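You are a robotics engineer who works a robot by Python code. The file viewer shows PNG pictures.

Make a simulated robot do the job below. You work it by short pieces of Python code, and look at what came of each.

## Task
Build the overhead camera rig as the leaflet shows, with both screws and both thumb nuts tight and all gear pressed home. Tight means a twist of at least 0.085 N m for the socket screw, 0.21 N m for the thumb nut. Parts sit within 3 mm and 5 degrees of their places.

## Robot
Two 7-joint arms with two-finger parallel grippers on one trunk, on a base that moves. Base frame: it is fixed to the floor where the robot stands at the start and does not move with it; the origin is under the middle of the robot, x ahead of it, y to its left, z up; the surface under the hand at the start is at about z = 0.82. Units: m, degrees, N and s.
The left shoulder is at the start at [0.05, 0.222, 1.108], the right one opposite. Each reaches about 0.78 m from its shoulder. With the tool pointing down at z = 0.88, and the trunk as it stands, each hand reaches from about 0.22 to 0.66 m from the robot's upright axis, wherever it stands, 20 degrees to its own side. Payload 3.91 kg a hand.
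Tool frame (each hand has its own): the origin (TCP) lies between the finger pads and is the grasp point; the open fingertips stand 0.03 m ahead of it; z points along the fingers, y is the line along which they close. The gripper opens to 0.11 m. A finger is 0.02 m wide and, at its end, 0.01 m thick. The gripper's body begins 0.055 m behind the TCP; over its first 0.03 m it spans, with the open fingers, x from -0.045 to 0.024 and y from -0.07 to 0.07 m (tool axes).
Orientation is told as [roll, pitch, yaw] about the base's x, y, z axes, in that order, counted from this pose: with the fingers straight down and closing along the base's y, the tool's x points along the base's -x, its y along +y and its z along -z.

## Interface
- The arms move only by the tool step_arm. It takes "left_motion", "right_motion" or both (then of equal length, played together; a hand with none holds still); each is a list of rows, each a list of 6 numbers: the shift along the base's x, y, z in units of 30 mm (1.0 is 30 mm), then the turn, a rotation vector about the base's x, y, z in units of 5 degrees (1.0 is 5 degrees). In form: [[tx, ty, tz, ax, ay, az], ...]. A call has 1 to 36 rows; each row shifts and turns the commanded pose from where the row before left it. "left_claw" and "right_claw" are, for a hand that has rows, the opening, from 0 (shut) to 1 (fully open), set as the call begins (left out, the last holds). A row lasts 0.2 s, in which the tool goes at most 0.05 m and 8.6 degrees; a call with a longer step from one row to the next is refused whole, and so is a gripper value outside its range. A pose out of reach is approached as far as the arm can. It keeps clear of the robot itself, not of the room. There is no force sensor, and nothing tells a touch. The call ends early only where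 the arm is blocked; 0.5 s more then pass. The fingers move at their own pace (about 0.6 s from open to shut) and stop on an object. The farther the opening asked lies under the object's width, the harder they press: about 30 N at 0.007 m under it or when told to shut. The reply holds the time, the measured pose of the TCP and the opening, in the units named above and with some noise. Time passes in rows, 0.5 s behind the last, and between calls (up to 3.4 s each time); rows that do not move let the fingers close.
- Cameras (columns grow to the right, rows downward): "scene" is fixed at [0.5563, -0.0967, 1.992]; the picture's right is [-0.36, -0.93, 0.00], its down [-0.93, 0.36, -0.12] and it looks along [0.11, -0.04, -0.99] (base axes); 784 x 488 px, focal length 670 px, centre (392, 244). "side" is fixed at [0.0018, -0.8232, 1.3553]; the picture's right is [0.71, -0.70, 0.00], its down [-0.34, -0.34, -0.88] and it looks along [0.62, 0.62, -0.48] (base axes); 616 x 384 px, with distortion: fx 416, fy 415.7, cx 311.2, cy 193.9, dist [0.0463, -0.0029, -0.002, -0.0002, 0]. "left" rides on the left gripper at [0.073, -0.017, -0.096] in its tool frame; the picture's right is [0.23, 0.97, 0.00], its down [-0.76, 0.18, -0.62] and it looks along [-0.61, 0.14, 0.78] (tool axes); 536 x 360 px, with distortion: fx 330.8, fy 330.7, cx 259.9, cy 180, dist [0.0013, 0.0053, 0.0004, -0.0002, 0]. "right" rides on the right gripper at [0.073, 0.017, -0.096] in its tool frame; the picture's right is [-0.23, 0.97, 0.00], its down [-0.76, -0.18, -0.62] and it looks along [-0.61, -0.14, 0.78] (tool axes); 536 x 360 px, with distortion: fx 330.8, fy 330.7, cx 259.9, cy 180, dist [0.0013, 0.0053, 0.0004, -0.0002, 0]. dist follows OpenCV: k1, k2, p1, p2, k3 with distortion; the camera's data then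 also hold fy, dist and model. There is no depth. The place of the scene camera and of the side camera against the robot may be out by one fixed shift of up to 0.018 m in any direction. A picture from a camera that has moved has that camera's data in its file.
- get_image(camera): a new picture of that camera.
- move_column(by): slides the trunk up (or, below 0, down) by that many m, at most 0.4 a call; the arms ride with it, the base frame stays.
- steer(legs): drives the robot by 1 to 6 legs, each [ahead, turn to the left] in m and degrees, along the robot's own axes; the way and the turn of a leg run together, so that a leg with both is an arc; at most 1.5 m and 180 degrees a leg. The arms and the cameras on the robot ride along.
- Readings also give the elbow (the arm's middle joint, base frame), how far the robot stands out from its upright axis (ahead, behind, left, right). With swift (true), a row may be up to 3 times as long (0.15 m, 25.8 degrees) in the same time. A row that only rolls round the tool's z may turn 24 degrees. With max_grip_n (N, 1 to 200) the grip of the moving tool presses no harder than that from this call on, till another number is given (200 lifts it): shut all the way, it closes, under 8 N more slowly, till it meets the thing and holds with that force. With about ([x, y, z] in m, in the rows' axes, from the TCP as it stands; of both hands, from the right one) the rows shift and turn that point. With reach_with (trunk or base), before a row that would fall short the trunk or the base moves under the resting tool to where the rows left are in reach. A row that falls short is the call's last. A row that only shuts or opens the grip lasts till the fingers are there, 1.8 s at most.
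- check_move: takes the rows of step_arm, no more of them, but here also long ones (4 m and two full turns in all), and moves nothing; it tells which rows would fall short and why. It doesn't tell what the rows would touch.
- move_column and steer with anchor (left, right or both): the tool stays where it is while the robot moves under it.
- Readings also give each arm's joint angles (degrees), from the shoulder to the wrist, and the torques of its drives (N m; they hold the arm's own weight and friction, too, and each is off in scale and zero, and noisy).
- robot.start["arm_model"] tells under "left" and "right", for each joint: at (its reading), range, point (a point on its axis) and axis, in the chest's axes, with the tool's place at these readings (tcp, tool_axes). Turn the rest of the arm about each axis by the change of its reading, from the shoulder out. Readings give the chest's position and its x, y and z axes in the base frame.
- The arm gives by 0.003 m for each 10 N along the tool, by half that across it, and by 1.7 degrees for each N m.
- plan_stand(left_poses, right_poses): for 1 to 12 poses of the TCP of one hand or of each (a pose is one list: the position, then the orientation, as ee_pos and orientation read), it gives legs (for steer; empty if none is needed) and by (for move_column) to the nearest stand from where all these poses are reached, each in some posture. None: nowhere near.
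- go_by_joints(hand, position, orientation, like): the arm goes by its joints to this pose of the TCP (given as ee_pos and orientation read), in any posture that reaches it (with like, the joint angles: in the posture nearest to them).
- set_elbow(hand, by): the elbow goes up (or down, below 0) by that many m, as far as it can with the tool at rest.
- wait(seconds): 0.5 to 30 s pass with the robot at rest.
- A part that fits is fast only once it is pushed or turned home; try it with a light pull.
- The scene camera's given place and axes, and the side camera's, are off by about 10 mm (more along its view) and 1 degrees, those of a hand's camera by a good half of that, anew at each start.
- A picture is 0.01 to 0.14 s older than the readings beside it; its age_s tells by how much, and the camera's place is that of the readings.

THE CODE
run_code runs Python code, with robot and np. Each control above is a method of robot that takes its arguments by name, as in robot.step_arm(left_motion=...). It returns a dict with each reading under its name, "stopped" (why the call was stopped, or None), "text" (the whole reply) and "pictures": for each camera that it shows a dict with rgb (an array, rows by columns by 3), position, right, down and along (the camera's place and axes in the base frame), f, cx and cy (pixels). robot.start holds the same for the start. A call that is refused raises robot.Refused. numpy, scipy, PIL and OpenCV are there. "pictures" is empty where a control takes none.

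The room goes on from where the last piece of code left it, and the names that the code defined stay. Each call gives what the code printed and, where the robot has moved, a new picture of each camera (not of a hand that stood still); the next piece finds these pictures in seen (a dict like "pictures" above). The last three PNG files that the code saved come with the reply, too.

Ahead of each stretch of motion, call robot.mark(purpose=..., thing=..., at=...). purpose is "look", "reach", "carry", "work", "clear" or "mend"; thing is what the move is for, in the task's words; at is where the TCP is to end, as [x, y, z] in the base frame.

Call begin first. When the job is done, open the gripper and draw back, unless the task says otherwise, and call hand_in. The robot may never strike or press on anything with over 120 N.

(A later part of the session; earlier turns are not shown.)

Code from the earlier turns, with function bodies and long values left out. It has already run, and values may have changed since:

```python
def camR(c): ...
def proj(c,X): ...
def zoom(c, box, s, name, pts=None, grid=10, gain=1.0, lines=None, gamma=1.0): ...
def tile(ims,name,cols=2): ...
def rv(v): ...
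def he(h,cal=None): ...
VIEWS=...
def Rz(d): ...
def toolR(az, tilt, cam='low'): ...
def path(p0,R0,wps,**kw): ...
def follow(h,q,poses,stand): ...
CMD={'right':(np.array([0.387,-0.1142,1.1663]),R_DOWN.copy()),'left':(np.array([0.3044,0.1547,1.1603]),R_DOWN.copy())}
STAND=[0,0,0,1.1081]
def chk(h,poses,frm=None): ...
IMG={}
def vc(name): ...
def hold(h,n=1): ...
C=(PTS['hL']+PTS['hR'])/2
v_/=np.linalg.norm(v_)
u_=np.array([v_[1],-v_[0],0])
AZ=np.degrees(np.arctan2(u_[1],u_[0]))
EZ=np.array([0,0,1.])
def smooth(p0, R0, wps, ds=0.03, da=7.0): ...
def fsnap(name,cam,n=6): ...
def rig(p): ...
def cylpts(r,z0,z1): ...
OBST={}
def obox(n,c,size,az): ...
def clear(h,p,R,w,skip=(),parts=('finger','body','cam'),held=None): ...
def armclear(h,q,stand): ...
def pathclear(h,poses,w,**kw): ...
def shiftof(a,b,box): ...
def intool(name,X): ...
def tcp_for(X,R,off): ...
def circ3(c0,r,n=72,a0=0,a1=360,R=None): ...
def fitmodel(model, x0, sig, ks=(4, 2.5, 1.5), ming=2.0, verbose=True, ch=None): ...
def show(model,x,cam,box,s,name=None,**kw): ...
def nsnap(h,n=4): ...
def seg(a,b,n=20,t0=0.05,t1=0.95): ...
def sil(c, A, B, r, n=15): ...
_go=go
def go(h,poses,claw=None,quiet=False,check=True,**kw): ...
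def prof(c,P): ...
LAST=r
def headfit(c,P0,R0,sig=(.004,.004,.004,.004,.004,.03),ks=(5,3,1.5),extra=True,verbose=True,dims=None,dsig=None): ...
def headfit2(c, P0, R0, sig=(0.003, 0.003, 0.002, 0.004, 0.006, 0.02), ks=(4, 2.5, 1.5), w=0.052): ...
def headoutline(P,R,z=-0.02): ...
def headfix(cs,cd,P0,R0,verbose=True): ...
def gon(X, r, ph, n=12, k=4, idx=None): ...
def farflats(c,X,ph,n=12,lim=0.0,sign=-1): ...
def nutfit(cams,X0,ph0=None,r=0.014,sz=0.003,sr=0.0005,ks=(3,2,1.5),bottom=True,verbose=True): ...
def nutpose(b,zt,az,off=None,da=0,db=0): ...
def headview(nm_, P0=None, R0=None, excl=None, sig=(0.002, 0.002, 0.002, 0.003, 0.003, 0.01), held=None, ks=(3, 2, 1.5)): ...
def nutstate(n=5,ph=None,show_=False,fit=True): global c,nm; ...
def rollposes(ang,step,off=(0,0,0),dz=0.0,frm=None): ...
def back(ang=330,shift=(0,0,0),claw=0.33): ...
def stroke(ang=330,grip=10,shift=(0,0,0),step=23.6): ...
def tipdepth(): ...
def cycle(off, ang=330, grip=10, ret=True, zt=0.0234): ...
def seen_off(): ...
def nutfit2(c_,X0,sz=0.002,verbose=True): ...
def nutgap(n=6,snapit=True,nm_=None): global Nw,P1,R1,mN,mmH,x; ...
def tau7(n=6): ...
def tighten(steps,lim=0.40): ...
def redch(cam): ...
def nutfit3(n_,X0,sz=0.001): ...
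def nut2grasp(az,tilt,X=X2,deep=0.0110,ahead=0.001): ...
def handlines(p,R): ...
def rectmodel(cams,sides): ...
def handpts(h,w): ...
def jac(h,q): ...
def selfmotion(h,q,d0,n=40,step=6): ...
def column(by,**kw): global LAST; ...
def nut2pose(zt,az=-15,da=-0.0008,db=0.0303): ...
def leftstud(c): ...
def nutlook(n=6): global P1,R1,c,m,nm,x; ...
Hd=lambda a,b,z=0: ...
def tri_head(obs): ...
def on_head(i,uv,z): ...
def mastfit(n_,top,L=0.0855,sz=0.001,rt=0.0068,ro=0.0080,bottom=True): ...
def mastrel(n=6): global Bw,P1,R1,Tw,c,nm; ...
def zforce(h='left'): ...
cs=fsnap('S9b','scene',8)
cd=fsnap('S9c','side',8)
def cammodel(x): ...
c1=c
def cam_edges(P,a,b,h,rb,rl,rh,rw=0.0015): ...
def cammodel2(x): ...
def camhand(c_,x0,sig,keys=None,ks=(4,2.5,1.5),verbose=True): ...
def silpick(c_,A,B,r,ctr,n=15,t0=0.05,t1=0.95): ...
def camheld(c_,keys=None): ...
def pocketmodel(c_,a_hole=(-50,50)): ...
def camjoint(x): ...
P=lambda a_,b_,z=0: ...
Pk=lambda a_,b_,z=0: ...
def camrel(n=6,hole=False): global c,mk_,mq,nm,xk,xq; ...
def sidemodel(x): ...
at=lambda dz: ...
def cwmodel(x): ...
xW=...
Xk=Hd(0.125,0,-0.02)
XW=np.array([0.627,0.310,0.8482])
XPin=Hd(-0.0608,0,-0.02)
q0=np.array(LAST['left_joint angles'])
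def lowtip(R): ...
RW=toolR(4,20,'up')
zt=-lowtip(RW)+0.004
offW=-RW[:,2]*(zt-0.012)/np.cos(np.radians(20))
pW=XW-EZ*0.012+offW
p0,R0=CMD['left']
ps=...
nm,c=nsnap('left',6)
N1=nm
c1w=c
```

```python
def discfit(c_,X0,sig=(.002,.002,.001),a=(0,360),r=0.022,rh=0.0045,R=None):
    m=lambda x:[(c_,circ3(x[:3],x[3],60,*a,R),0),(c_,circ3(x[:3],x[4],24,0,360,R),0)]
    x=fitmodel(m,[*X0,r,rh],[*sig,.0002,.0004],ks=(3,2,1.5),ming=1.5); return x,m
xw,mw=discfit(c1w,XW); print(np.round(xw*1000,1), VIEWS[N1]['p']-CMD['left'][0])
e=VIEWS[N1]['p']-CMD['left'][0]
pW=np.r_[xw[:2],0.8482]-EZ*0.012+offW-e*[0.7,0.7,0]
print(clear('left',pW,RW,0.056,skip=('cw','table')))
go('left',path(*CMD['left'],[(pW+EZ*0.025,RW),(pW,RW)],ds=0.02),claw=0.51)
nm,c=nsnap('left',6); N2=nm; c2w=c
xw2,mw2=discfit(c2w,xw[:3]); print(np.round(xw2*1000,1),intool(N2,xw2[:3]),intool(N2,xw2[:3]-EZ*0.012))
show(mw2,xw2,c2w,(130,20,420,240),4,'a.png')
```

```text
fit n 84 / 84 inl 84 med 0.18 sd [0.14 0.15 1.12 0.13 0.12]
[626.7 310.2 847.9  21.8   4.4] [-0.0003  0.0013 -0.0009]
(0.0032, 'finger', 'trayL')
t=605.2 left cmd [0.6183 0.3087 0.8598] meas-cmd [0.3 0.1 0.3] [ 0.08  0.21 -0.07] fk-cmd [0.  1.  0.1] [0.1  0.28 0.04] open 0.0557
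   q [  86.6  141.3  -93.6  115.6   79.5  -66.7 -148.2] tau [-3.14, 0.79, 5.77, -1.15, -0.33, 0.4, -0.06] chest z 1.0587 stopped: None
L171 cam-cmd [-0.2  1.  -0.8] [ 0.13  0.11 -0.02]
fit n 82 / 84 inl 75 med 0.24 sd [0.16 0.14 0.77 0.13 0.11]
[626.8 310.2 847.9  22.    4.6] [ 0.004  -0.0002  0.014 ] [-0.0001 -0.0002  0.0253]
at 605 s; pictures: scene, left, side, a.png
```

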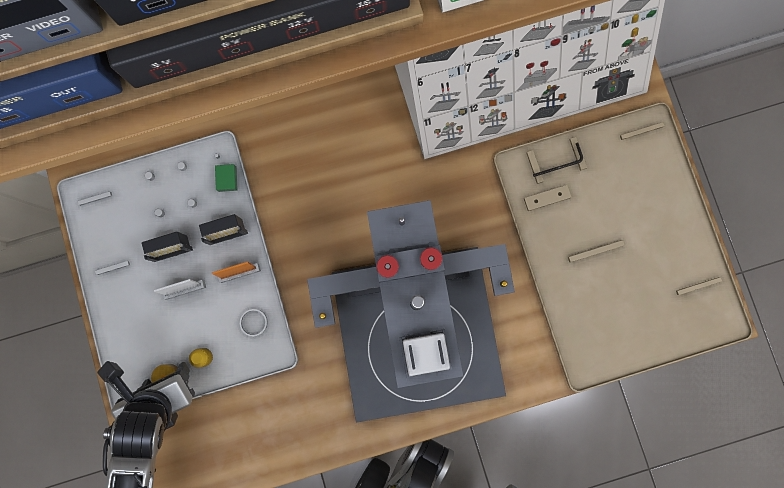

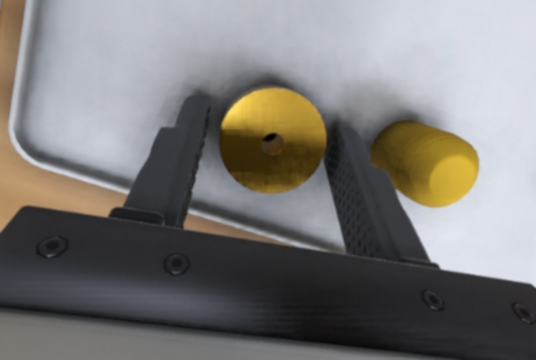

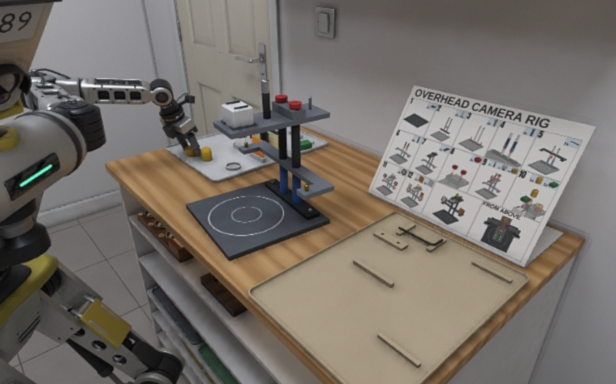

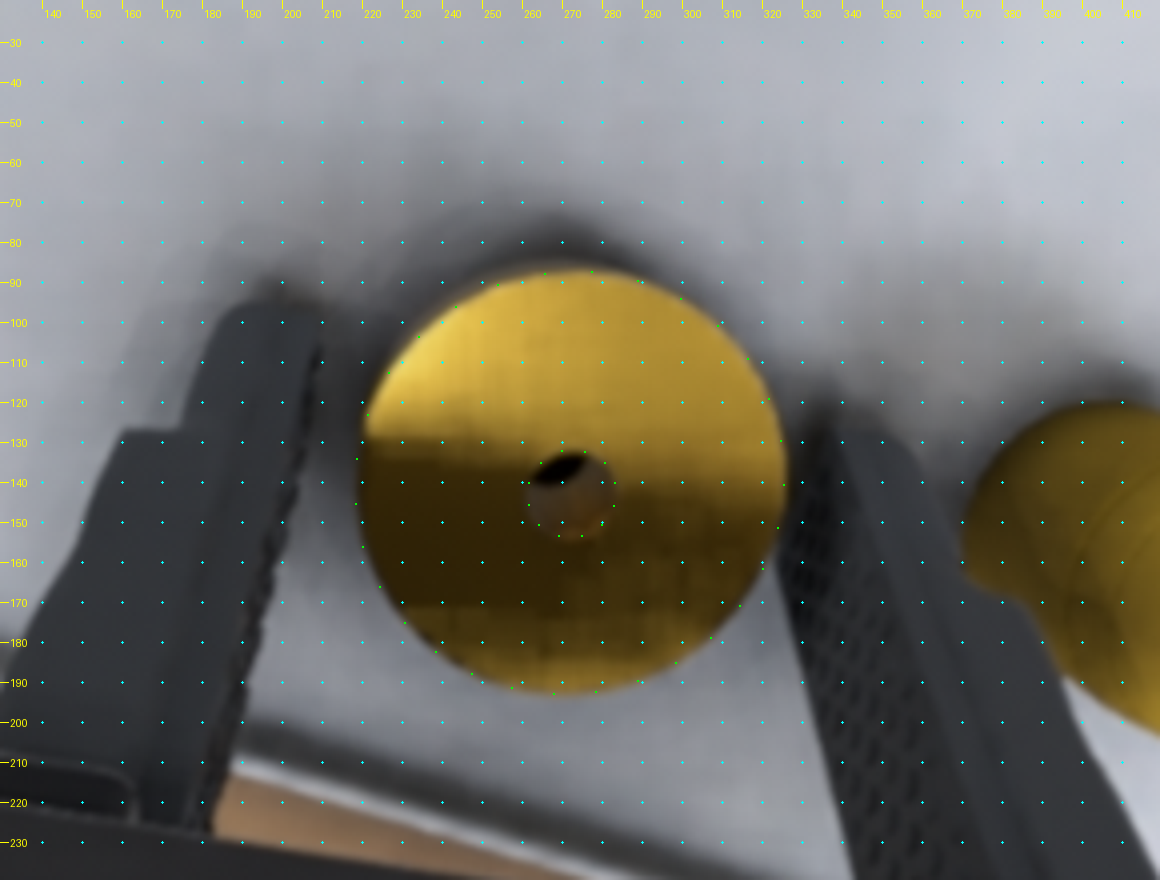

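```python
go('left',hold('left'),claw=0.0)
nm,c=nsnap('left',6); N3=nm; c3w=c
xw3,mw3=discfit(c3w,xw2[:3],sig=(.002,.002,.0004)); Wt=intool(N3,xw3[:3]); Wax=EZ@VIEWS[N3]['R']; print(np.round(xw3*1000,1),Wt,Wax)
del OBST['cw']
Rtmp=VIEWS[N3]['R']; heldW=(cylpts(0.022,-0.024,0)[:,:]@Rtmp)+Wt; heldW=np.vstack([heldW,circ3([0,0,0],0.022,24)@Rtmp+Wt])
RW2=toolR(AZ,20,'up'); pe,Re=he('left')
def camat(p,R,h='left'):
    pe,Re=he(h); d=dict(c3w); d['position']=p+R@pe; M=R@Re; d['right'],d['down'],d['along']=M[:,0],M[:,1],M[:,2]; return d
PinTop=XPin+EZ*0.030
for du,dv,dz in[(0,0.04,0.012),(0,0.055,0.015),(-0.02,0.04,0.02),(-0.03,0.03,0.02),(-0.035,0.015,0.02),(-0.03,0.0,0.02)]:
    p=tcp_for(PinTop+EZ*(0.024+dz)+u_*du+v_*dv,RW2,Wt); print(du,dv,dz,proj(camat(p,RW2),[PinTop,XPin]).round(),clear('left',p,RW2,0.044,held=heldW))
```

```text
t=606.2 left cmd [0.6183 0.3087 0.8598] meas-cmd [0.2 0.3 0.4] [ 0.17  0.21 -0.03] fk-cmd [0.3 0.8 0.3] [ 0.09  0.19 -0.08] open 0.0422
   q [  86.6  141.3  -93.6  115.6   79.5  -66.6 -148.3] tau [-3.63, 0.23, 6.05, -0.71, -0.27, 0.36, -0.04] chest z 1.0588 stopped: None
L172 cam-cmd [-0.4  1.1 -0.7] [ 0.15  0.1  -0.02]
fit n 83 / 84 inl 70 med 0.24 sd [0.09 0.09 0.38 0.07 0.1 ]
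[626.9 310.  847.9  22.    4.5] [0.004  0.0001 0.0142] [ 0.3394 -0.0026 -0.9406]
0 0.04 0.012 [[339. 142.]
 [324. 131.]] (0.0175, 'finger', 'headpin')
0 0.055 0.015 [[363. 146.]
 [346. 135.]] (0.0276, 'finger', 'headpin')
-0.02 0.04 0.02 [[345. 103.]
 [330.  97.]] (0.0169, 'held', 'nutL')
-0.03 0.03 0.02 [[333.  79.]
 [319.  77.]] (0.0158, 'held', 'rodL')
-0.035 0.015 0.02 [[308.  63.]
 [297.  63.]] (0.0158, 'held', 'rodL')
-0.03 0.0 0.02 [[277.  66.]
 [271.  66.]] (0.0172, 'held', 'nutR')
at 606 s; pictures: scene, left, side
```

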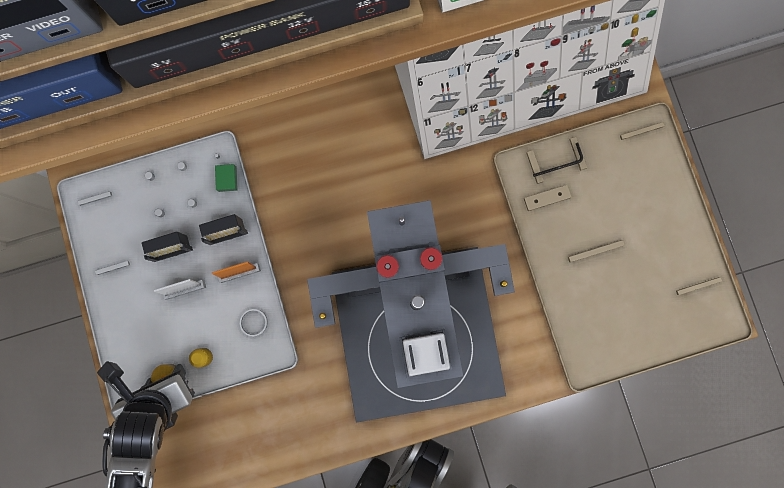

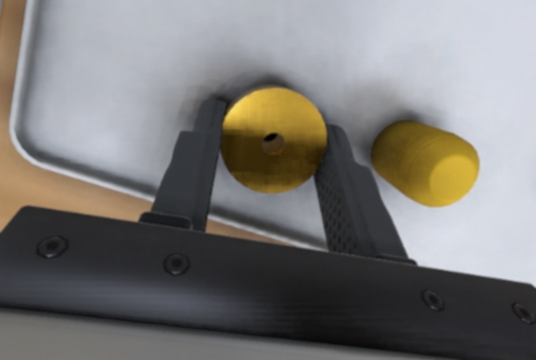

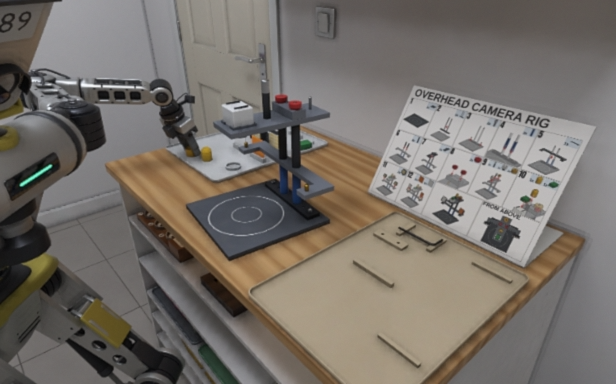

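```python
p0,R0=CMD['left']; pA=tcp_for(PinTop+EZ*(0.024+0.02)-u_*0.021+v_*0.038,RW2,Wt); pE=tcp_for(XPin+EZ*0.024,RW2,Wt)
ps=smooth(p0,R0,[(p0+EZ*0.025,R0),(p0+EZ*0.07,R0),(np.r_[(p0*0.7+pA*0.3)[:2],pA[2]-0.08],toolR(0,20,'up')),(np.r_[(p0*0.3+pA*0.7)[:2],pA[2]+0.005],toolR(-8,20,'up')),(pA,RW2)],ds=0.03)
print(len(ps),pathclear('left',ps[2:],0.044,held=heldW),chk('left',ps+[(pE+EZ*0.035,RW2),(pE-EZ*0.008,RW2)]))
Q,E=follow('left',np.array(LAST['left_joint angles']),ps,STAND); print(Q[-1].round(),E.max(),min(armclear('left',q,STAND) for q in Q))
robot.mark(purpose='carry',thing='counterweight',at=list(pE))
go('left',[(p0+EZ*0.006,R0)]+ps)
nm,c=nsnap('left',8); N4=nm; c4w=c
print(shiftof(IMG[N3],IMG[N4],(255,125,290,160)))
zoom(c,(130,0,470,240),3.5,'a.png',grid=20,pts=proj(c,[PinTop,XPin]))
```

```text
20 ((0.0165, 'held', 'nutL'), 17) True
[ -25.  134.   40.   79.  111.  -91. -125.] 0.00018647677307170077 (0.1306, 'fore', 'mast')
t=611.0 left cmd [ 0.6737 -0.1086  1.146 ] meas-cmd [ 1.1 -0.7 -1.1] [ 0.07 -0.12  0.1 ] fk-cmd [-0.1  1.  -0. ] [ 0.14 -0.07  0.08] open 0.0422
   q [ -21.3  137.6   32.2   78.6  116.5  -87.5 -127. ] tau [10.58, 6.05, 5.01, -4.92, -0.67, 0.46, 0.02] chest z 1.0588 stopped: None
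L173 cam-cmd [ 0.3  2.  -0.3] [ 0.05 -0.14 -0.03]
[19.8669  6.0472]
at 611 s; pictures: scene, left, side, a.png
```

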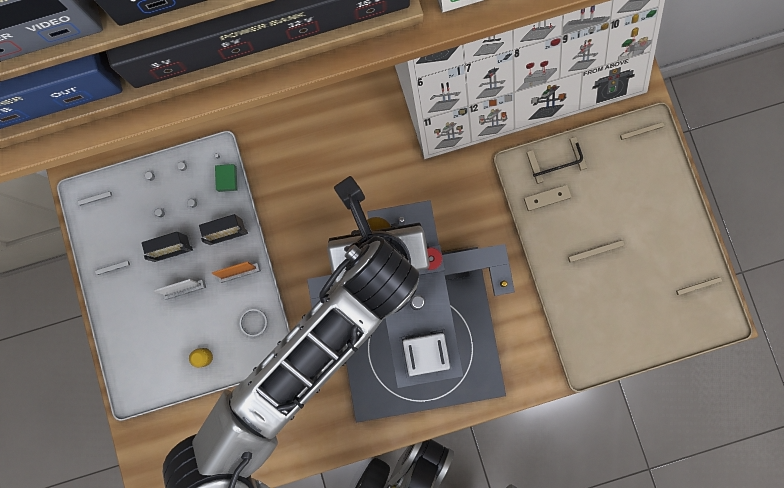

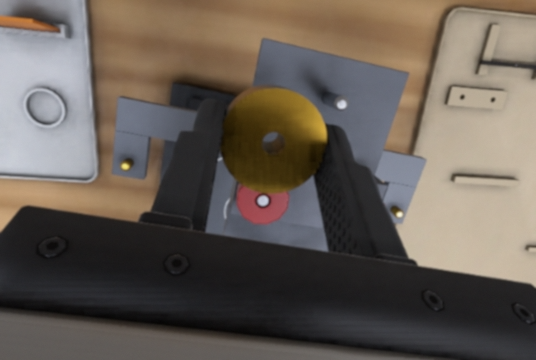

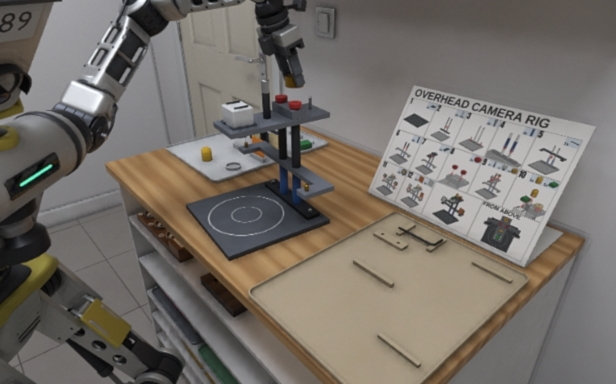

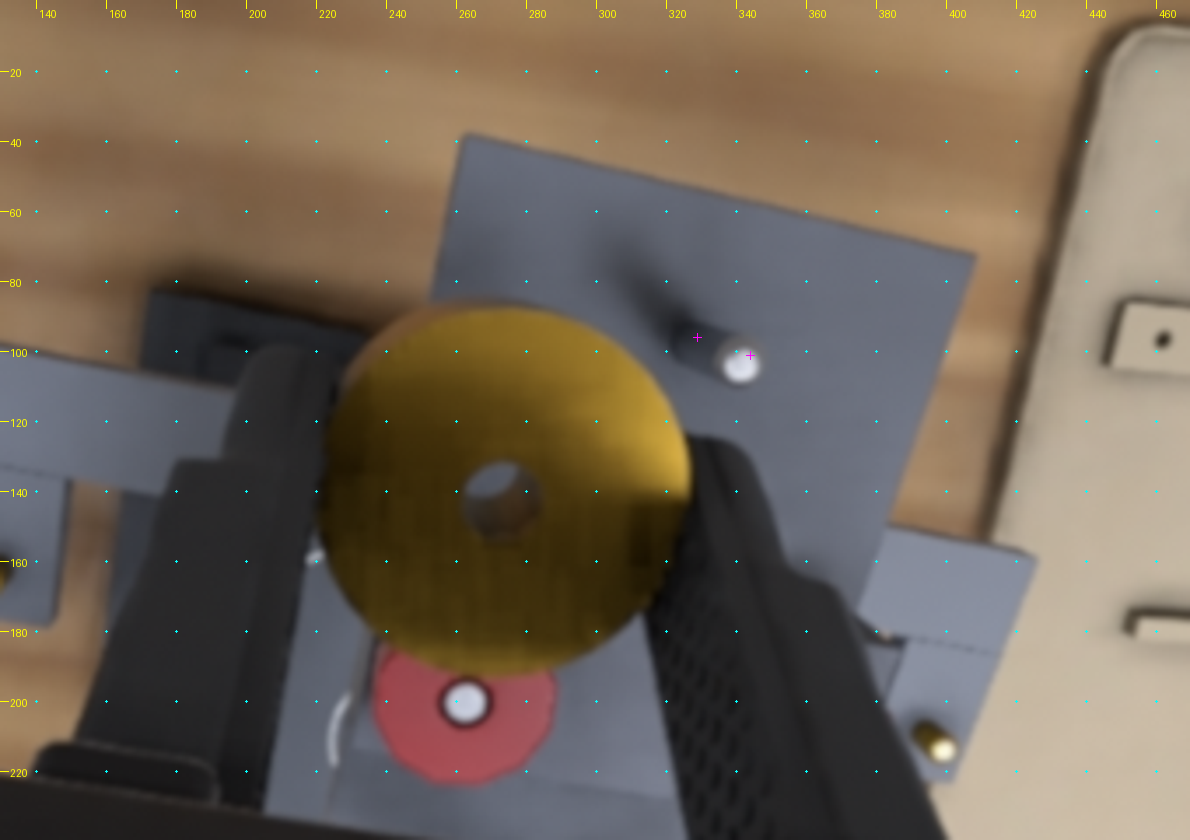

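```python
def rearmodel(c_,pin=True,aL=(0.06,0.085),aR=(0.03,0.085)):
    def m(x):
        R=Rz(np.degrees(x[3])); P=lambda a,b,z=0:x[:3]+R@np.array([a,b,z])   # origin: plate top under the block centre, a away
        E=[seg(P(0.085,-0.046),P(0.085,0.046),30),seg(P(aL[0],0.046),P(aL[1],0.046),12),seg(P(aR[0],-0.046),P(aR[1],-0.046),20)]
        if pin:
            T=P(x[4],x[5],x[6]); E+=[circ3(T,x[7],24)]+sil(c_,P(x[4],x[5],0.004),P(x[4],x[5],x[6]-0.004),0.004,6)
        return [(c_,e,0) for e in E]
    return m
P0=Hd(0,0,-0.02); mR=rearmodel(c4w)
xr=fitmodel(mR,[*P0,np.radians(AZ),0.060,0.0,0.030,0.0035],[.002,.002,.0007,.01,.001,.0005,.0015,.0005],ks=(4,2.5,1.5),ming=1.5); print(np.round(xr*1000,2),np.degrees(xr[3]),rig(xr[:3]))
def cwheld(c_):
    def m(x):
        R=rv([x[3],x[4],0]); T=x[:3]; B=T-R[:,2]*0.024
        az=np.degrees(np.arctan2(*(c_['position']-T)[1::-1]))
        return [(c_,circ3(T,0.022,40,az+60,az+300,R),0),(c_,circ3(T,x[5],24,0,360,R),0),(c_,circ3(B,x[5],10,az+180-45,az+180+45,R),0),(c_,circ3(B,0.022,14,az-25,az+35,R),0),(c_,circ3(T,0.022,14,az-25,az+35,R),0)]
    return m
V=VIEWS[N4]; T0=V['p']+V['R']@Wt; mH=cwheld(c4w)
xh=fitmodel(mH,[*T0,0,0,0.0045],[.0005,.0005,.0005,.02,.02,.0003],ks=(2.5,2,1.5),ming=1.0); print(np.round(xh*1000,2),np.degrees(xh[3:5]),intool(N4,xh[:3]))
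tile([show(mR,xr,c4w,(245,25,420,160),4.5),show(mH,xh,c4w,(205,70,340,205),4.5,gamma=0.7)],'a.png')
zoom(c4w,(310,80,360,125),16,'b.png',gamma=0.8)
```

```text
fit n 97 / 98 inl 89 med 0.11 sd [0.06 0.18 0.27 1.92 0.13 0.4  1.18 0.09]
[ 635.21 -138.14 1061.42 -199.36   59.73   -0.14   30.39    2.39] -11.42242990246247 [ -0.57   0.74 230.08]
fit n 100 / 102 inl 89 med 0.21 sd [0.07 0.06 0.23 6.44 5.11 0.06]
[ 682.5  -109.75 1133.24    2.54    3.91    4.74] [0.1457 0.2241] [0.0038 0.0001 0.0145]
at 611 s; pictures: a.png, b.png
```

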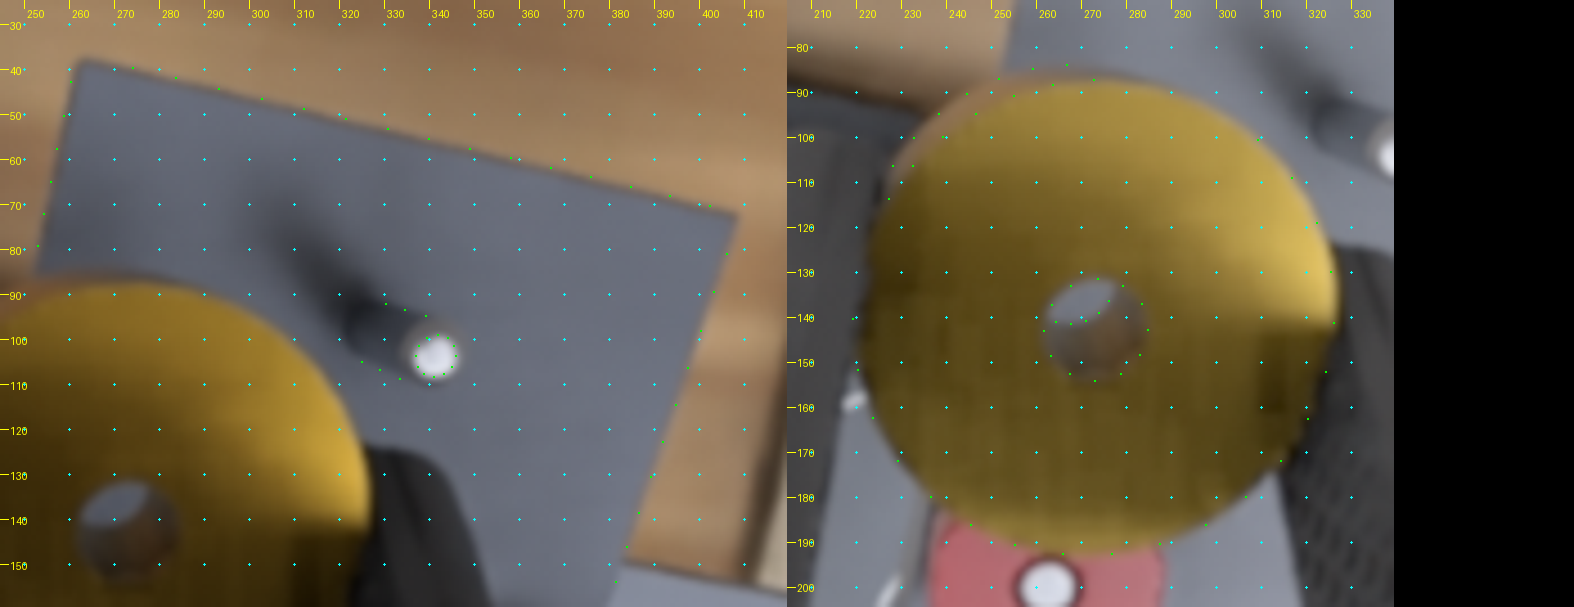

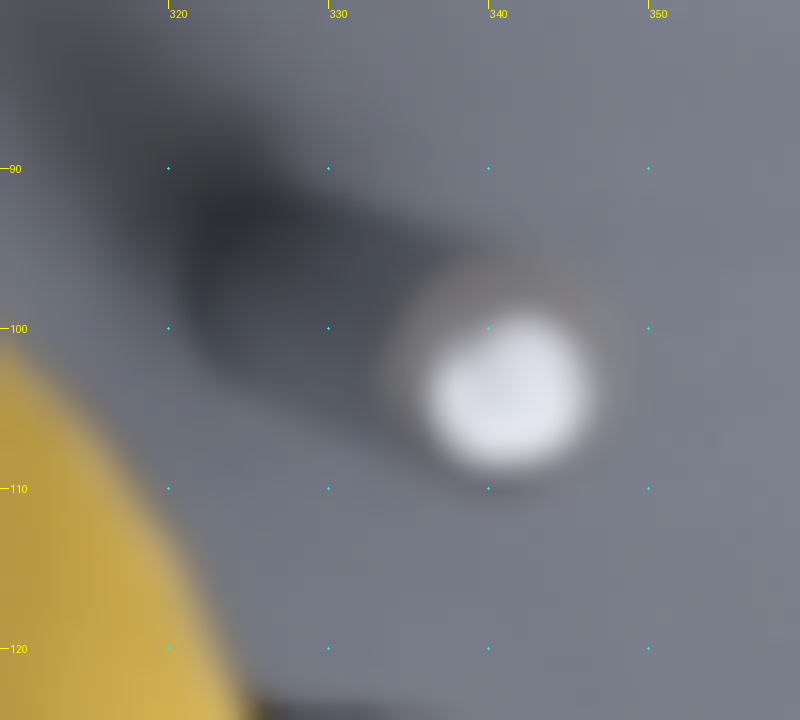

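```python
Wt=intool(N4,xh[:3]); V=VIEWS[N4]
Pin=xr[:3]+Rz(np.degrees(xr[3]))@np.array([0.060,0,0]); Pin[2]=C[2]+0.229; print(rig(Pin))
tgt=Pin+EZ*(0.030+0.004+0.024); d=tgt-xh[:3]; p0,R0=CMD['left']; print(d)
go('left',smooth(p0,R0,[(p0+d*[0.6,0.6,0.25],R0),(p0+d,R0)],ds=0.014),check=False)
def cwrel(n=8):
    global nm,c,xr2,xh2,mR2,mH2
    nm,c=nsnap('left',n); V=VIEWS[nm]; mH2=cwheld(c)
    xh2=fitmodel(mH2,[*(V['p']+V['R']@Wt),0,0,0.0046],[.0005,.0005,.0003,.01,.01,.0002],ks=(2,1.5),ming=1.0)
    mR2=rearmodel(c,False,(0.068,0.085),(0.06,0.085)); xr2=fitmodel(mR2,xr[:4],[.002,.002,.0007,.01],ks=(4,2.5,1.5),ming=1.5)
    Pn=xr2[:3]+Rz(np.degrees(xr2[3]))@np.array([0.060,0,0]); B=xh2[:3]-rv([xh2[3],xh2[4],0])[:,2]*0.024
    print('cw bottom',rig(B),'pin base',rig(Pn),'diff',np.round(rig(B)-rig(Pn),2),'tilt',np.degrees(xh2[3:5]).round(2),'intool',intool(nm,xh2[:3]),'zerr %.1f'%((V['p'][2]-CMD['left'][0][2])*1000),'F',zforce().round(1))
    tile([show(mR2,xr2,c,(160,40,400,220),3.5),show(mH2,xh2,c,(205,70,340,205),4.6,gamma=0.7)],'a.png'); return B-Pn
d=cwrel()
```

```text
[ 59.43   1.1  229.  ]
[ 0.0115 -0.0403 -0.0149]
t=612.3 left cmd [ 0.6852 -0.1489  1.1311] meas-cmd [ 0.7 -0.  -0.8] [ 0.16 -0.14  0.13] fk-cmd [-0.4  0.5  0.8] [ 0.1  -0.17  0.01] open 0.0422
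   q [ -32.4  139.5   41.9   71.9  112.4  -88.2 -125.5] tau [12.36, 4.83, 5.22, -4.56, -0.58, 0.43, 0.01] chest z 1.0588 stopped: None
L174 cam-cmd [ 0.1  1.7 -0.2] [ 0.2  -0.11  0.08]
fit n 98 / 102 inl 86 med 0.30 sd [0.06 0.07 0.27 6.01 4.4  0.06]
fit n 60 / 62 inl 60 med 0.09 sd [0.07 0.18 0.23 2.25]
cw bottom [ 59.21   0.99 263.94] pin base [ 59.42   0.46 229.62] diff [-0.21  0.53 34.32] tilt [-0.2  -0.14] intool [0.004  0.0001 0.014 ] zerr -0.1 F [-3.3  1.2 25.7]
at 612 s; pictures: scene, left, side, a.png
```

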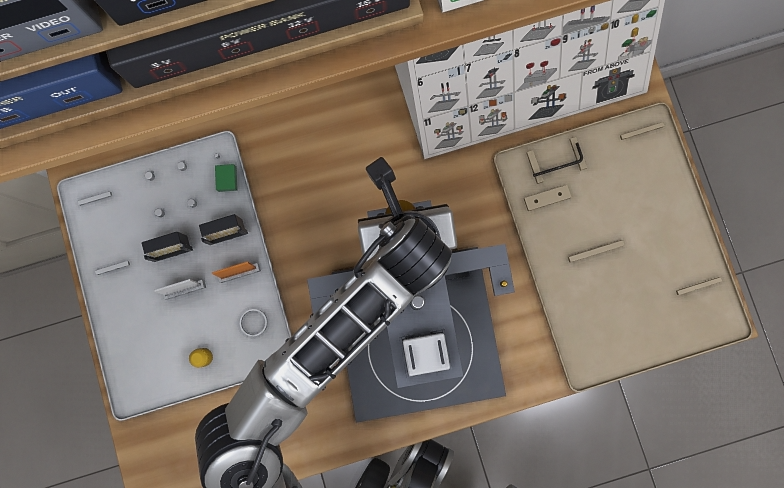

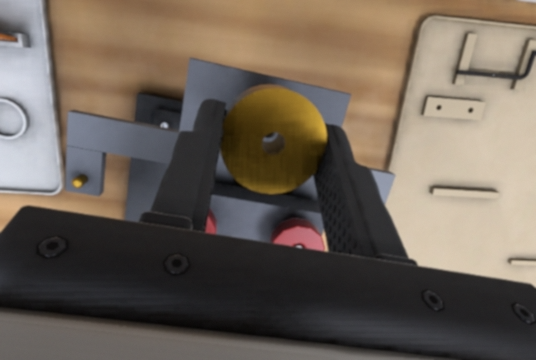

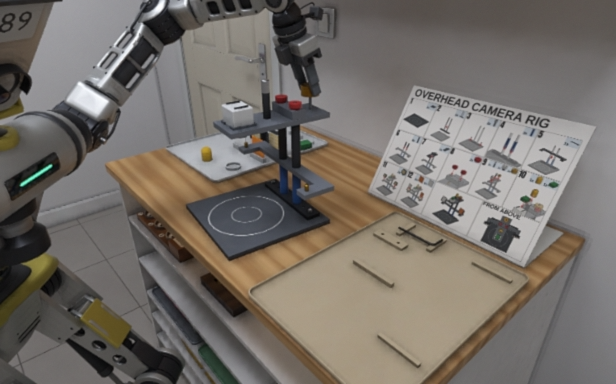

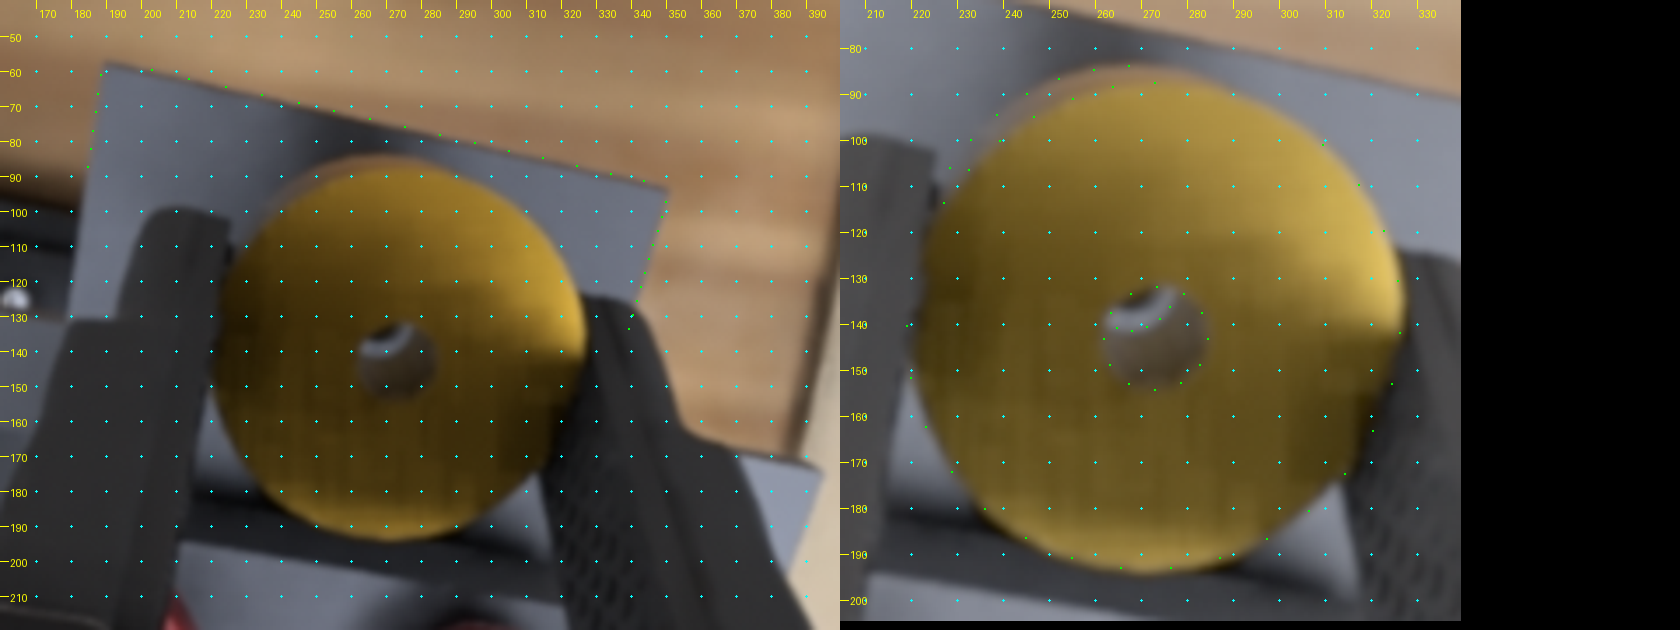

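```python
F0=zforce(); p0,R0=CMD['left']; dd=-v_*0.0004+u_*0.0001
go('left',[(p0+dd-EZ*z,R0) for z in(0.003,0.007,0.012)],check=False,quiet=True)
d=cwrel()
if d[2]<0.0238:
    go('left',[(p0+dd-EZ*z,R0) for z in(0.018,0.025,0.030,0.033)],check=False,quiet=True); d=cwrel()
```

```text
L175 cam-cmd [ 0.2  0.1 -1.2] [ 0.21 -0.15  0.  ]
fit n 95 / 102 inl 80 med 0.22 sd [0.06 0.06 0.26 6.26 4.82 0.05]
fit n 60 / 62 inl 59 med 0.12 sd [0.08 0.18 0.21 2.36]
cw bottom [ 59.68  -0.44 251.79] pin base [ 59.25  -0.07 228.72] diff [ 0.43 -0.37 23.07] tilt [-0.04 -0.26] intool [0.004  0.0001 0.014 ] zerr -0.2 F [-3.6  1.  25.6]
L176 cam-cmd [ 0.   0.4 -0.3] [ 0.19 -0.17  0.02]
fit n 94 / 102 inl 78 med 0.23 sd [0.06 0.06 0.22 7.73 4.86 0.07]
fit n 62 / 62 inl 62 med 0.10 sd [0.07 0.16 0.15 2.11]
cw bottom [ 59.58  -0.12 231.51] pin base [ 59.24   0.15 229.2 ] diff [ 0.34 -0.27  2.31] tilt [-0.14  0.17] intool [0.004  0.0001 0.0141] zerr 0.6 F [-3.1  1.5 25.5]
at 615 s; pictures: scene, left, side, a.png
```

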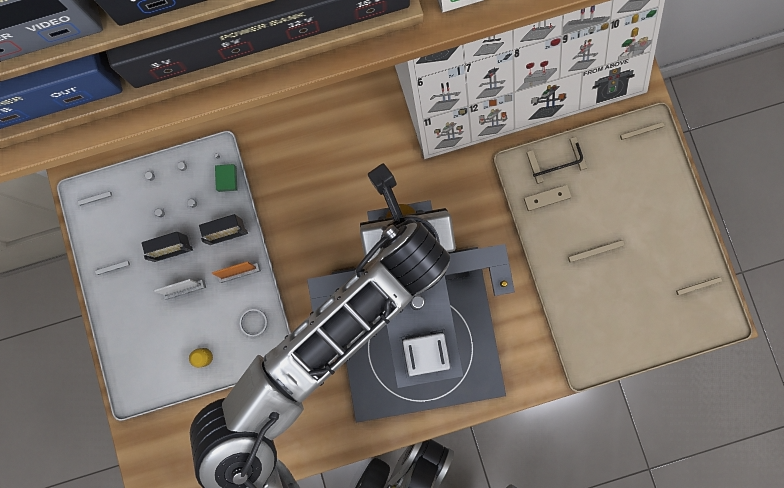

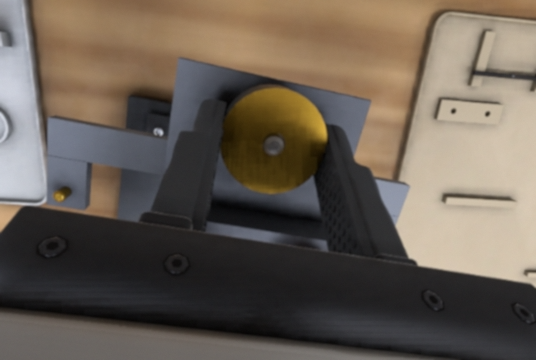

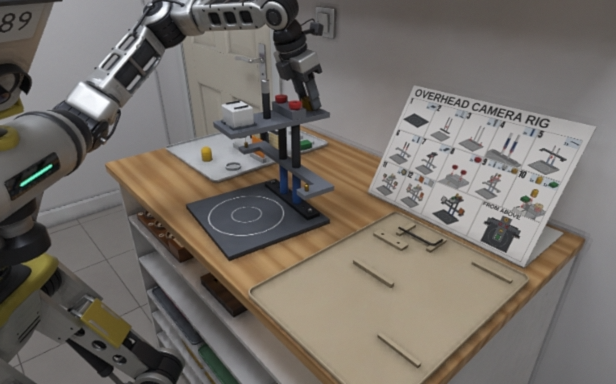

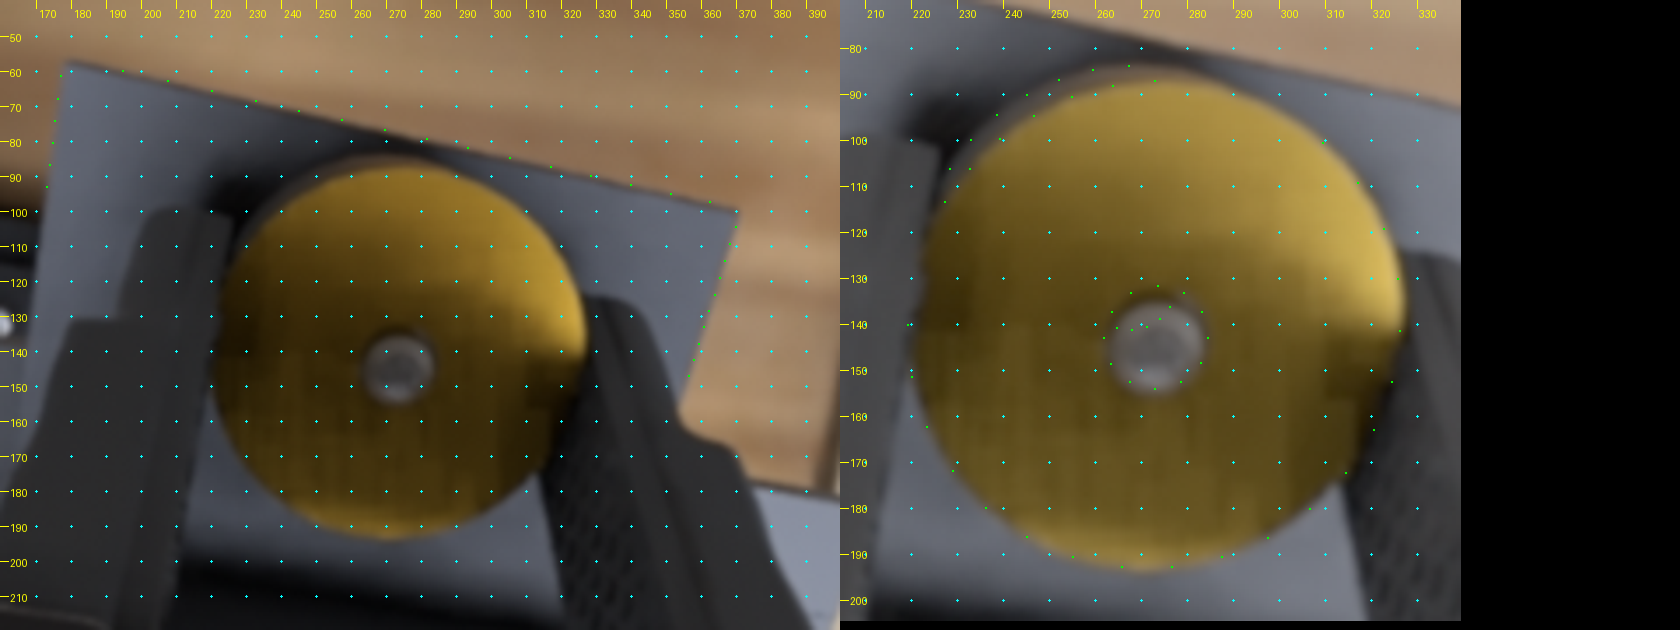

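```python
p0,R0=CMD['left']; NW0=nm
robot.mark(purpose='work',thing='counterweight: press home',at=list(p0-EZ*0.002))
_go('left',[(p0-EZ*z,R0) for z in(0.003,0.006,0.0085)],None,True); d=cwrel(); NW1=nm; print(zforce()-F0)
```

```text
L177 cam-cmd [-0.3 -0.1  6.9] [ 0.06 -0.73 -0.11]
fit n 95 / 102 inl 77 med 0.31 sd [0.06 0.07 0.21 9.72 6.22 0.11]
fit n 62 / 62 inl 62 med 0.09 sd [0.07 0.16 0.15 2.01]
cw bottom [ 59.46  -0.25 228.87] pin base [ 59.39   0.23 229.03] diff [ 0.07 -0.48 -0.16] tilt [-1.    0.22] intool [0.004  0.0001 0.0144] zerr 6.6 F [-6.7  1.2 12.9]
[ -3.4035   0.0925 -12.788 ]
at 616 s; pictures: scene, side, a.png
```

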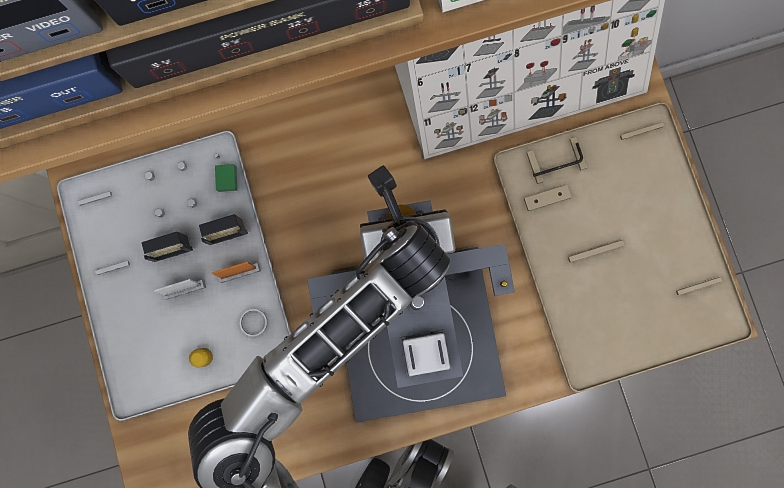

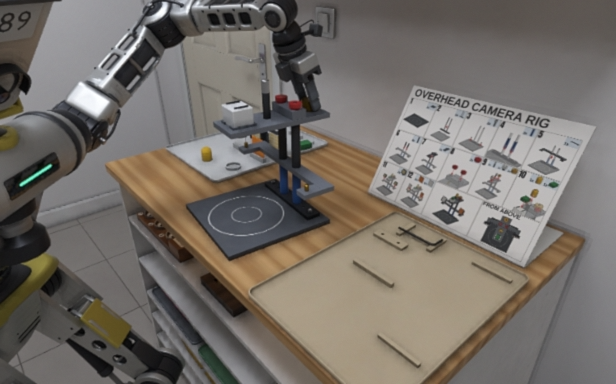

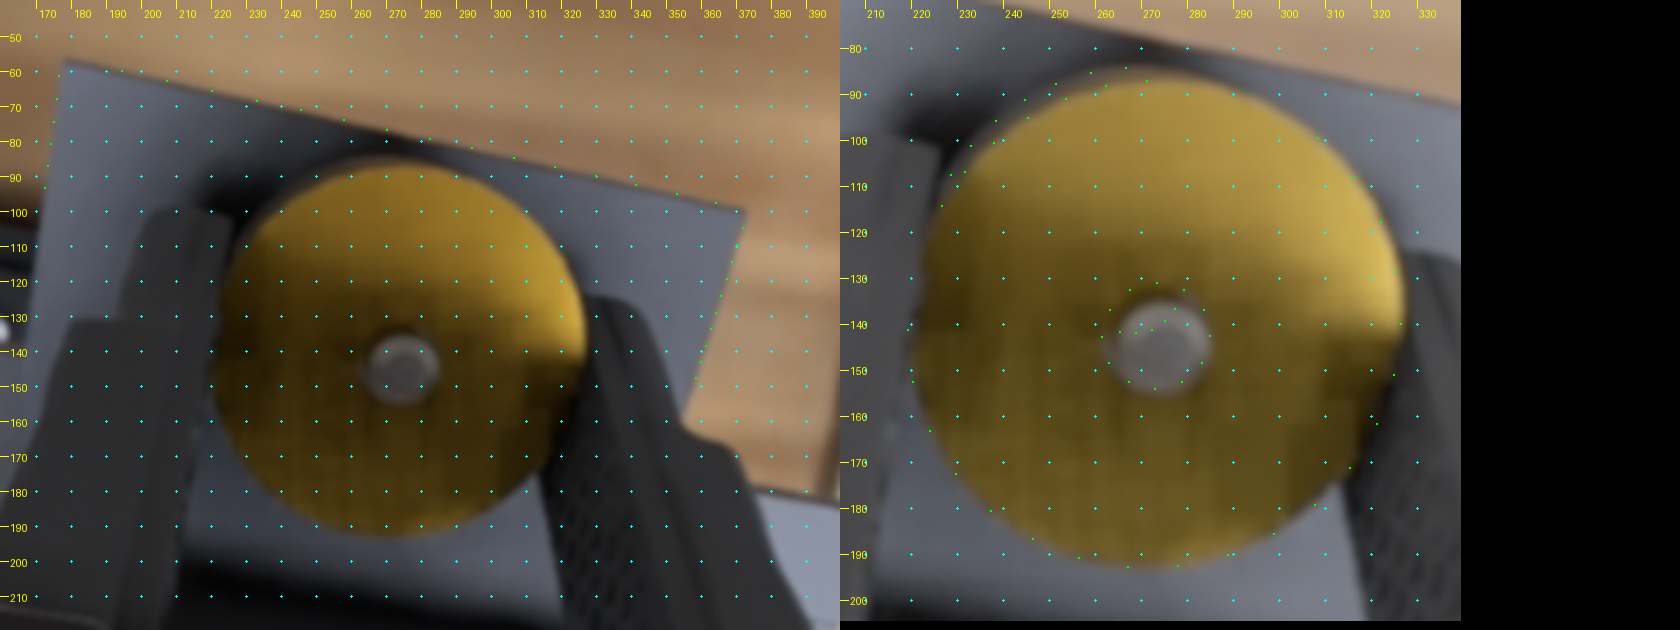

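```python
p0,R0=CMD['left']
_go('left',[(p0+EZ*z,R0) for z in(0.005,0.0088)],None,True); d=cwrel(); print(zforce()-F0)
```

```text
L178 cam-cmd [-0.2  1.2 -0.1] [ 0.13 -0.07  0.01]
fit n 95 / 102 inl 78 med 0.27 sd [0.06 0.06 0.22 9.73 6.26 0.06]
fit n 62 / 62 inl 62 med 0.11 sd [0.07 0.16 0.16 2.08]
cw bottom [ 58.87   0.12 230.76] pin base [ 59.23   0.2  229.3 ] diff [-0.36 -0.08  1.46] tilt [-0.26  1.34] intool [0.0041 0.0001 0.0143] zerr -0.3 F [-2.6 -1.1 25.3]
[ 0.705  -2.2468 -0.3986]
at 617 s; pictures: scene, side, a.png
```

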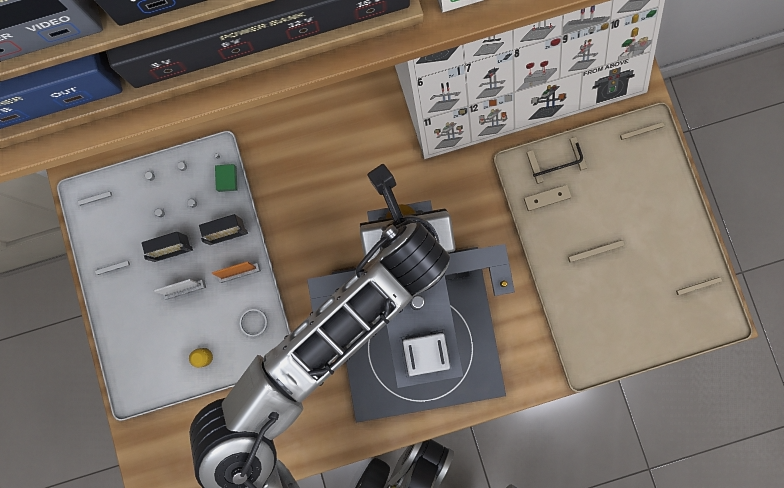

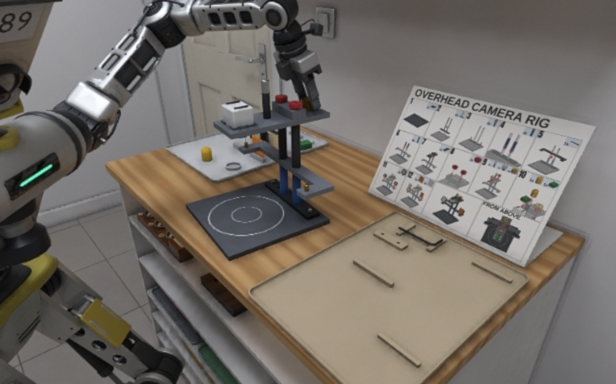

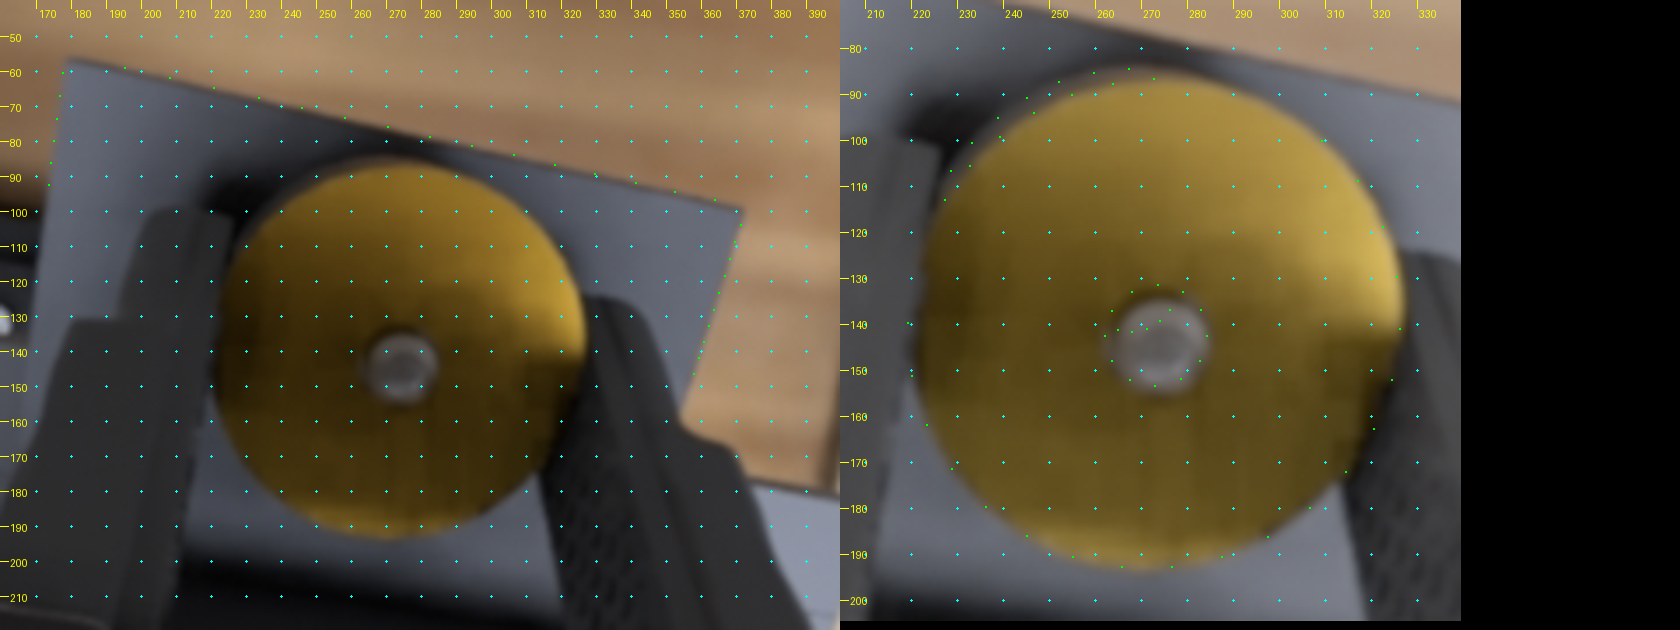

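```python
cs=fsnap('S10a','scene',10); cd=fsnap('S10b','side',10)
ims=[zoom(cs,(200,145,255,200),12,None),zoom(cd,(285,125,340,180),12,None)]
for k in ['D','D5','D20']:
    ims.append(zoom(IMG[k],(285,125,340,180),12,None))
Xg=np.array([0.918,0.096,0.843]); best=[]
for k in VIEWS:
    if k[0] in 'LR' and k[1:].isdigit():
        c_=vc(k); uv=proj(c_,Xg)[0]; dz=(Xg-c_['position'])@camR(c_)[:,2]
        if dz>0 and 25<uv[0]<510 and 25<uv[1]<190: best.append((round(dz,3),k,uv.round()))
best.sort(key=lambda t:t[0]); print(best[:14])
tile(ims[:4],'a.png',2)
tile([zoom(vc(k),(max(0,uv[0]-50),max(0,uv[1]-50),max(0,uv[0]-50)+100,max(0,uv[1]-50)+100),5,None) for _,k,uv in best[:6]],'b.png',3)
```

```text
[(np.float64(0.204), 'L65', array([374., 170.])), (np.float64(0.204), 'L66', array([374., 170.])), (np.float64(0.26), 'L64', array([338., 165.])), (np.float64(0.321), 'L73', array([314.,  67.])), (np.float64(0.467), 'L111', array([ 59., 189.])), (np.float64(0.476), 'L110', array([ 63., 184.])), (np.float64(0.491), 'L109', array([ 69., 179.])), (np.float64(0.498), 'L98', array([79., 34.])), (np.float64(0.511), 'L108', array([ 80., 167.]))]
at 617 s; pictures: a.png, b.png
```

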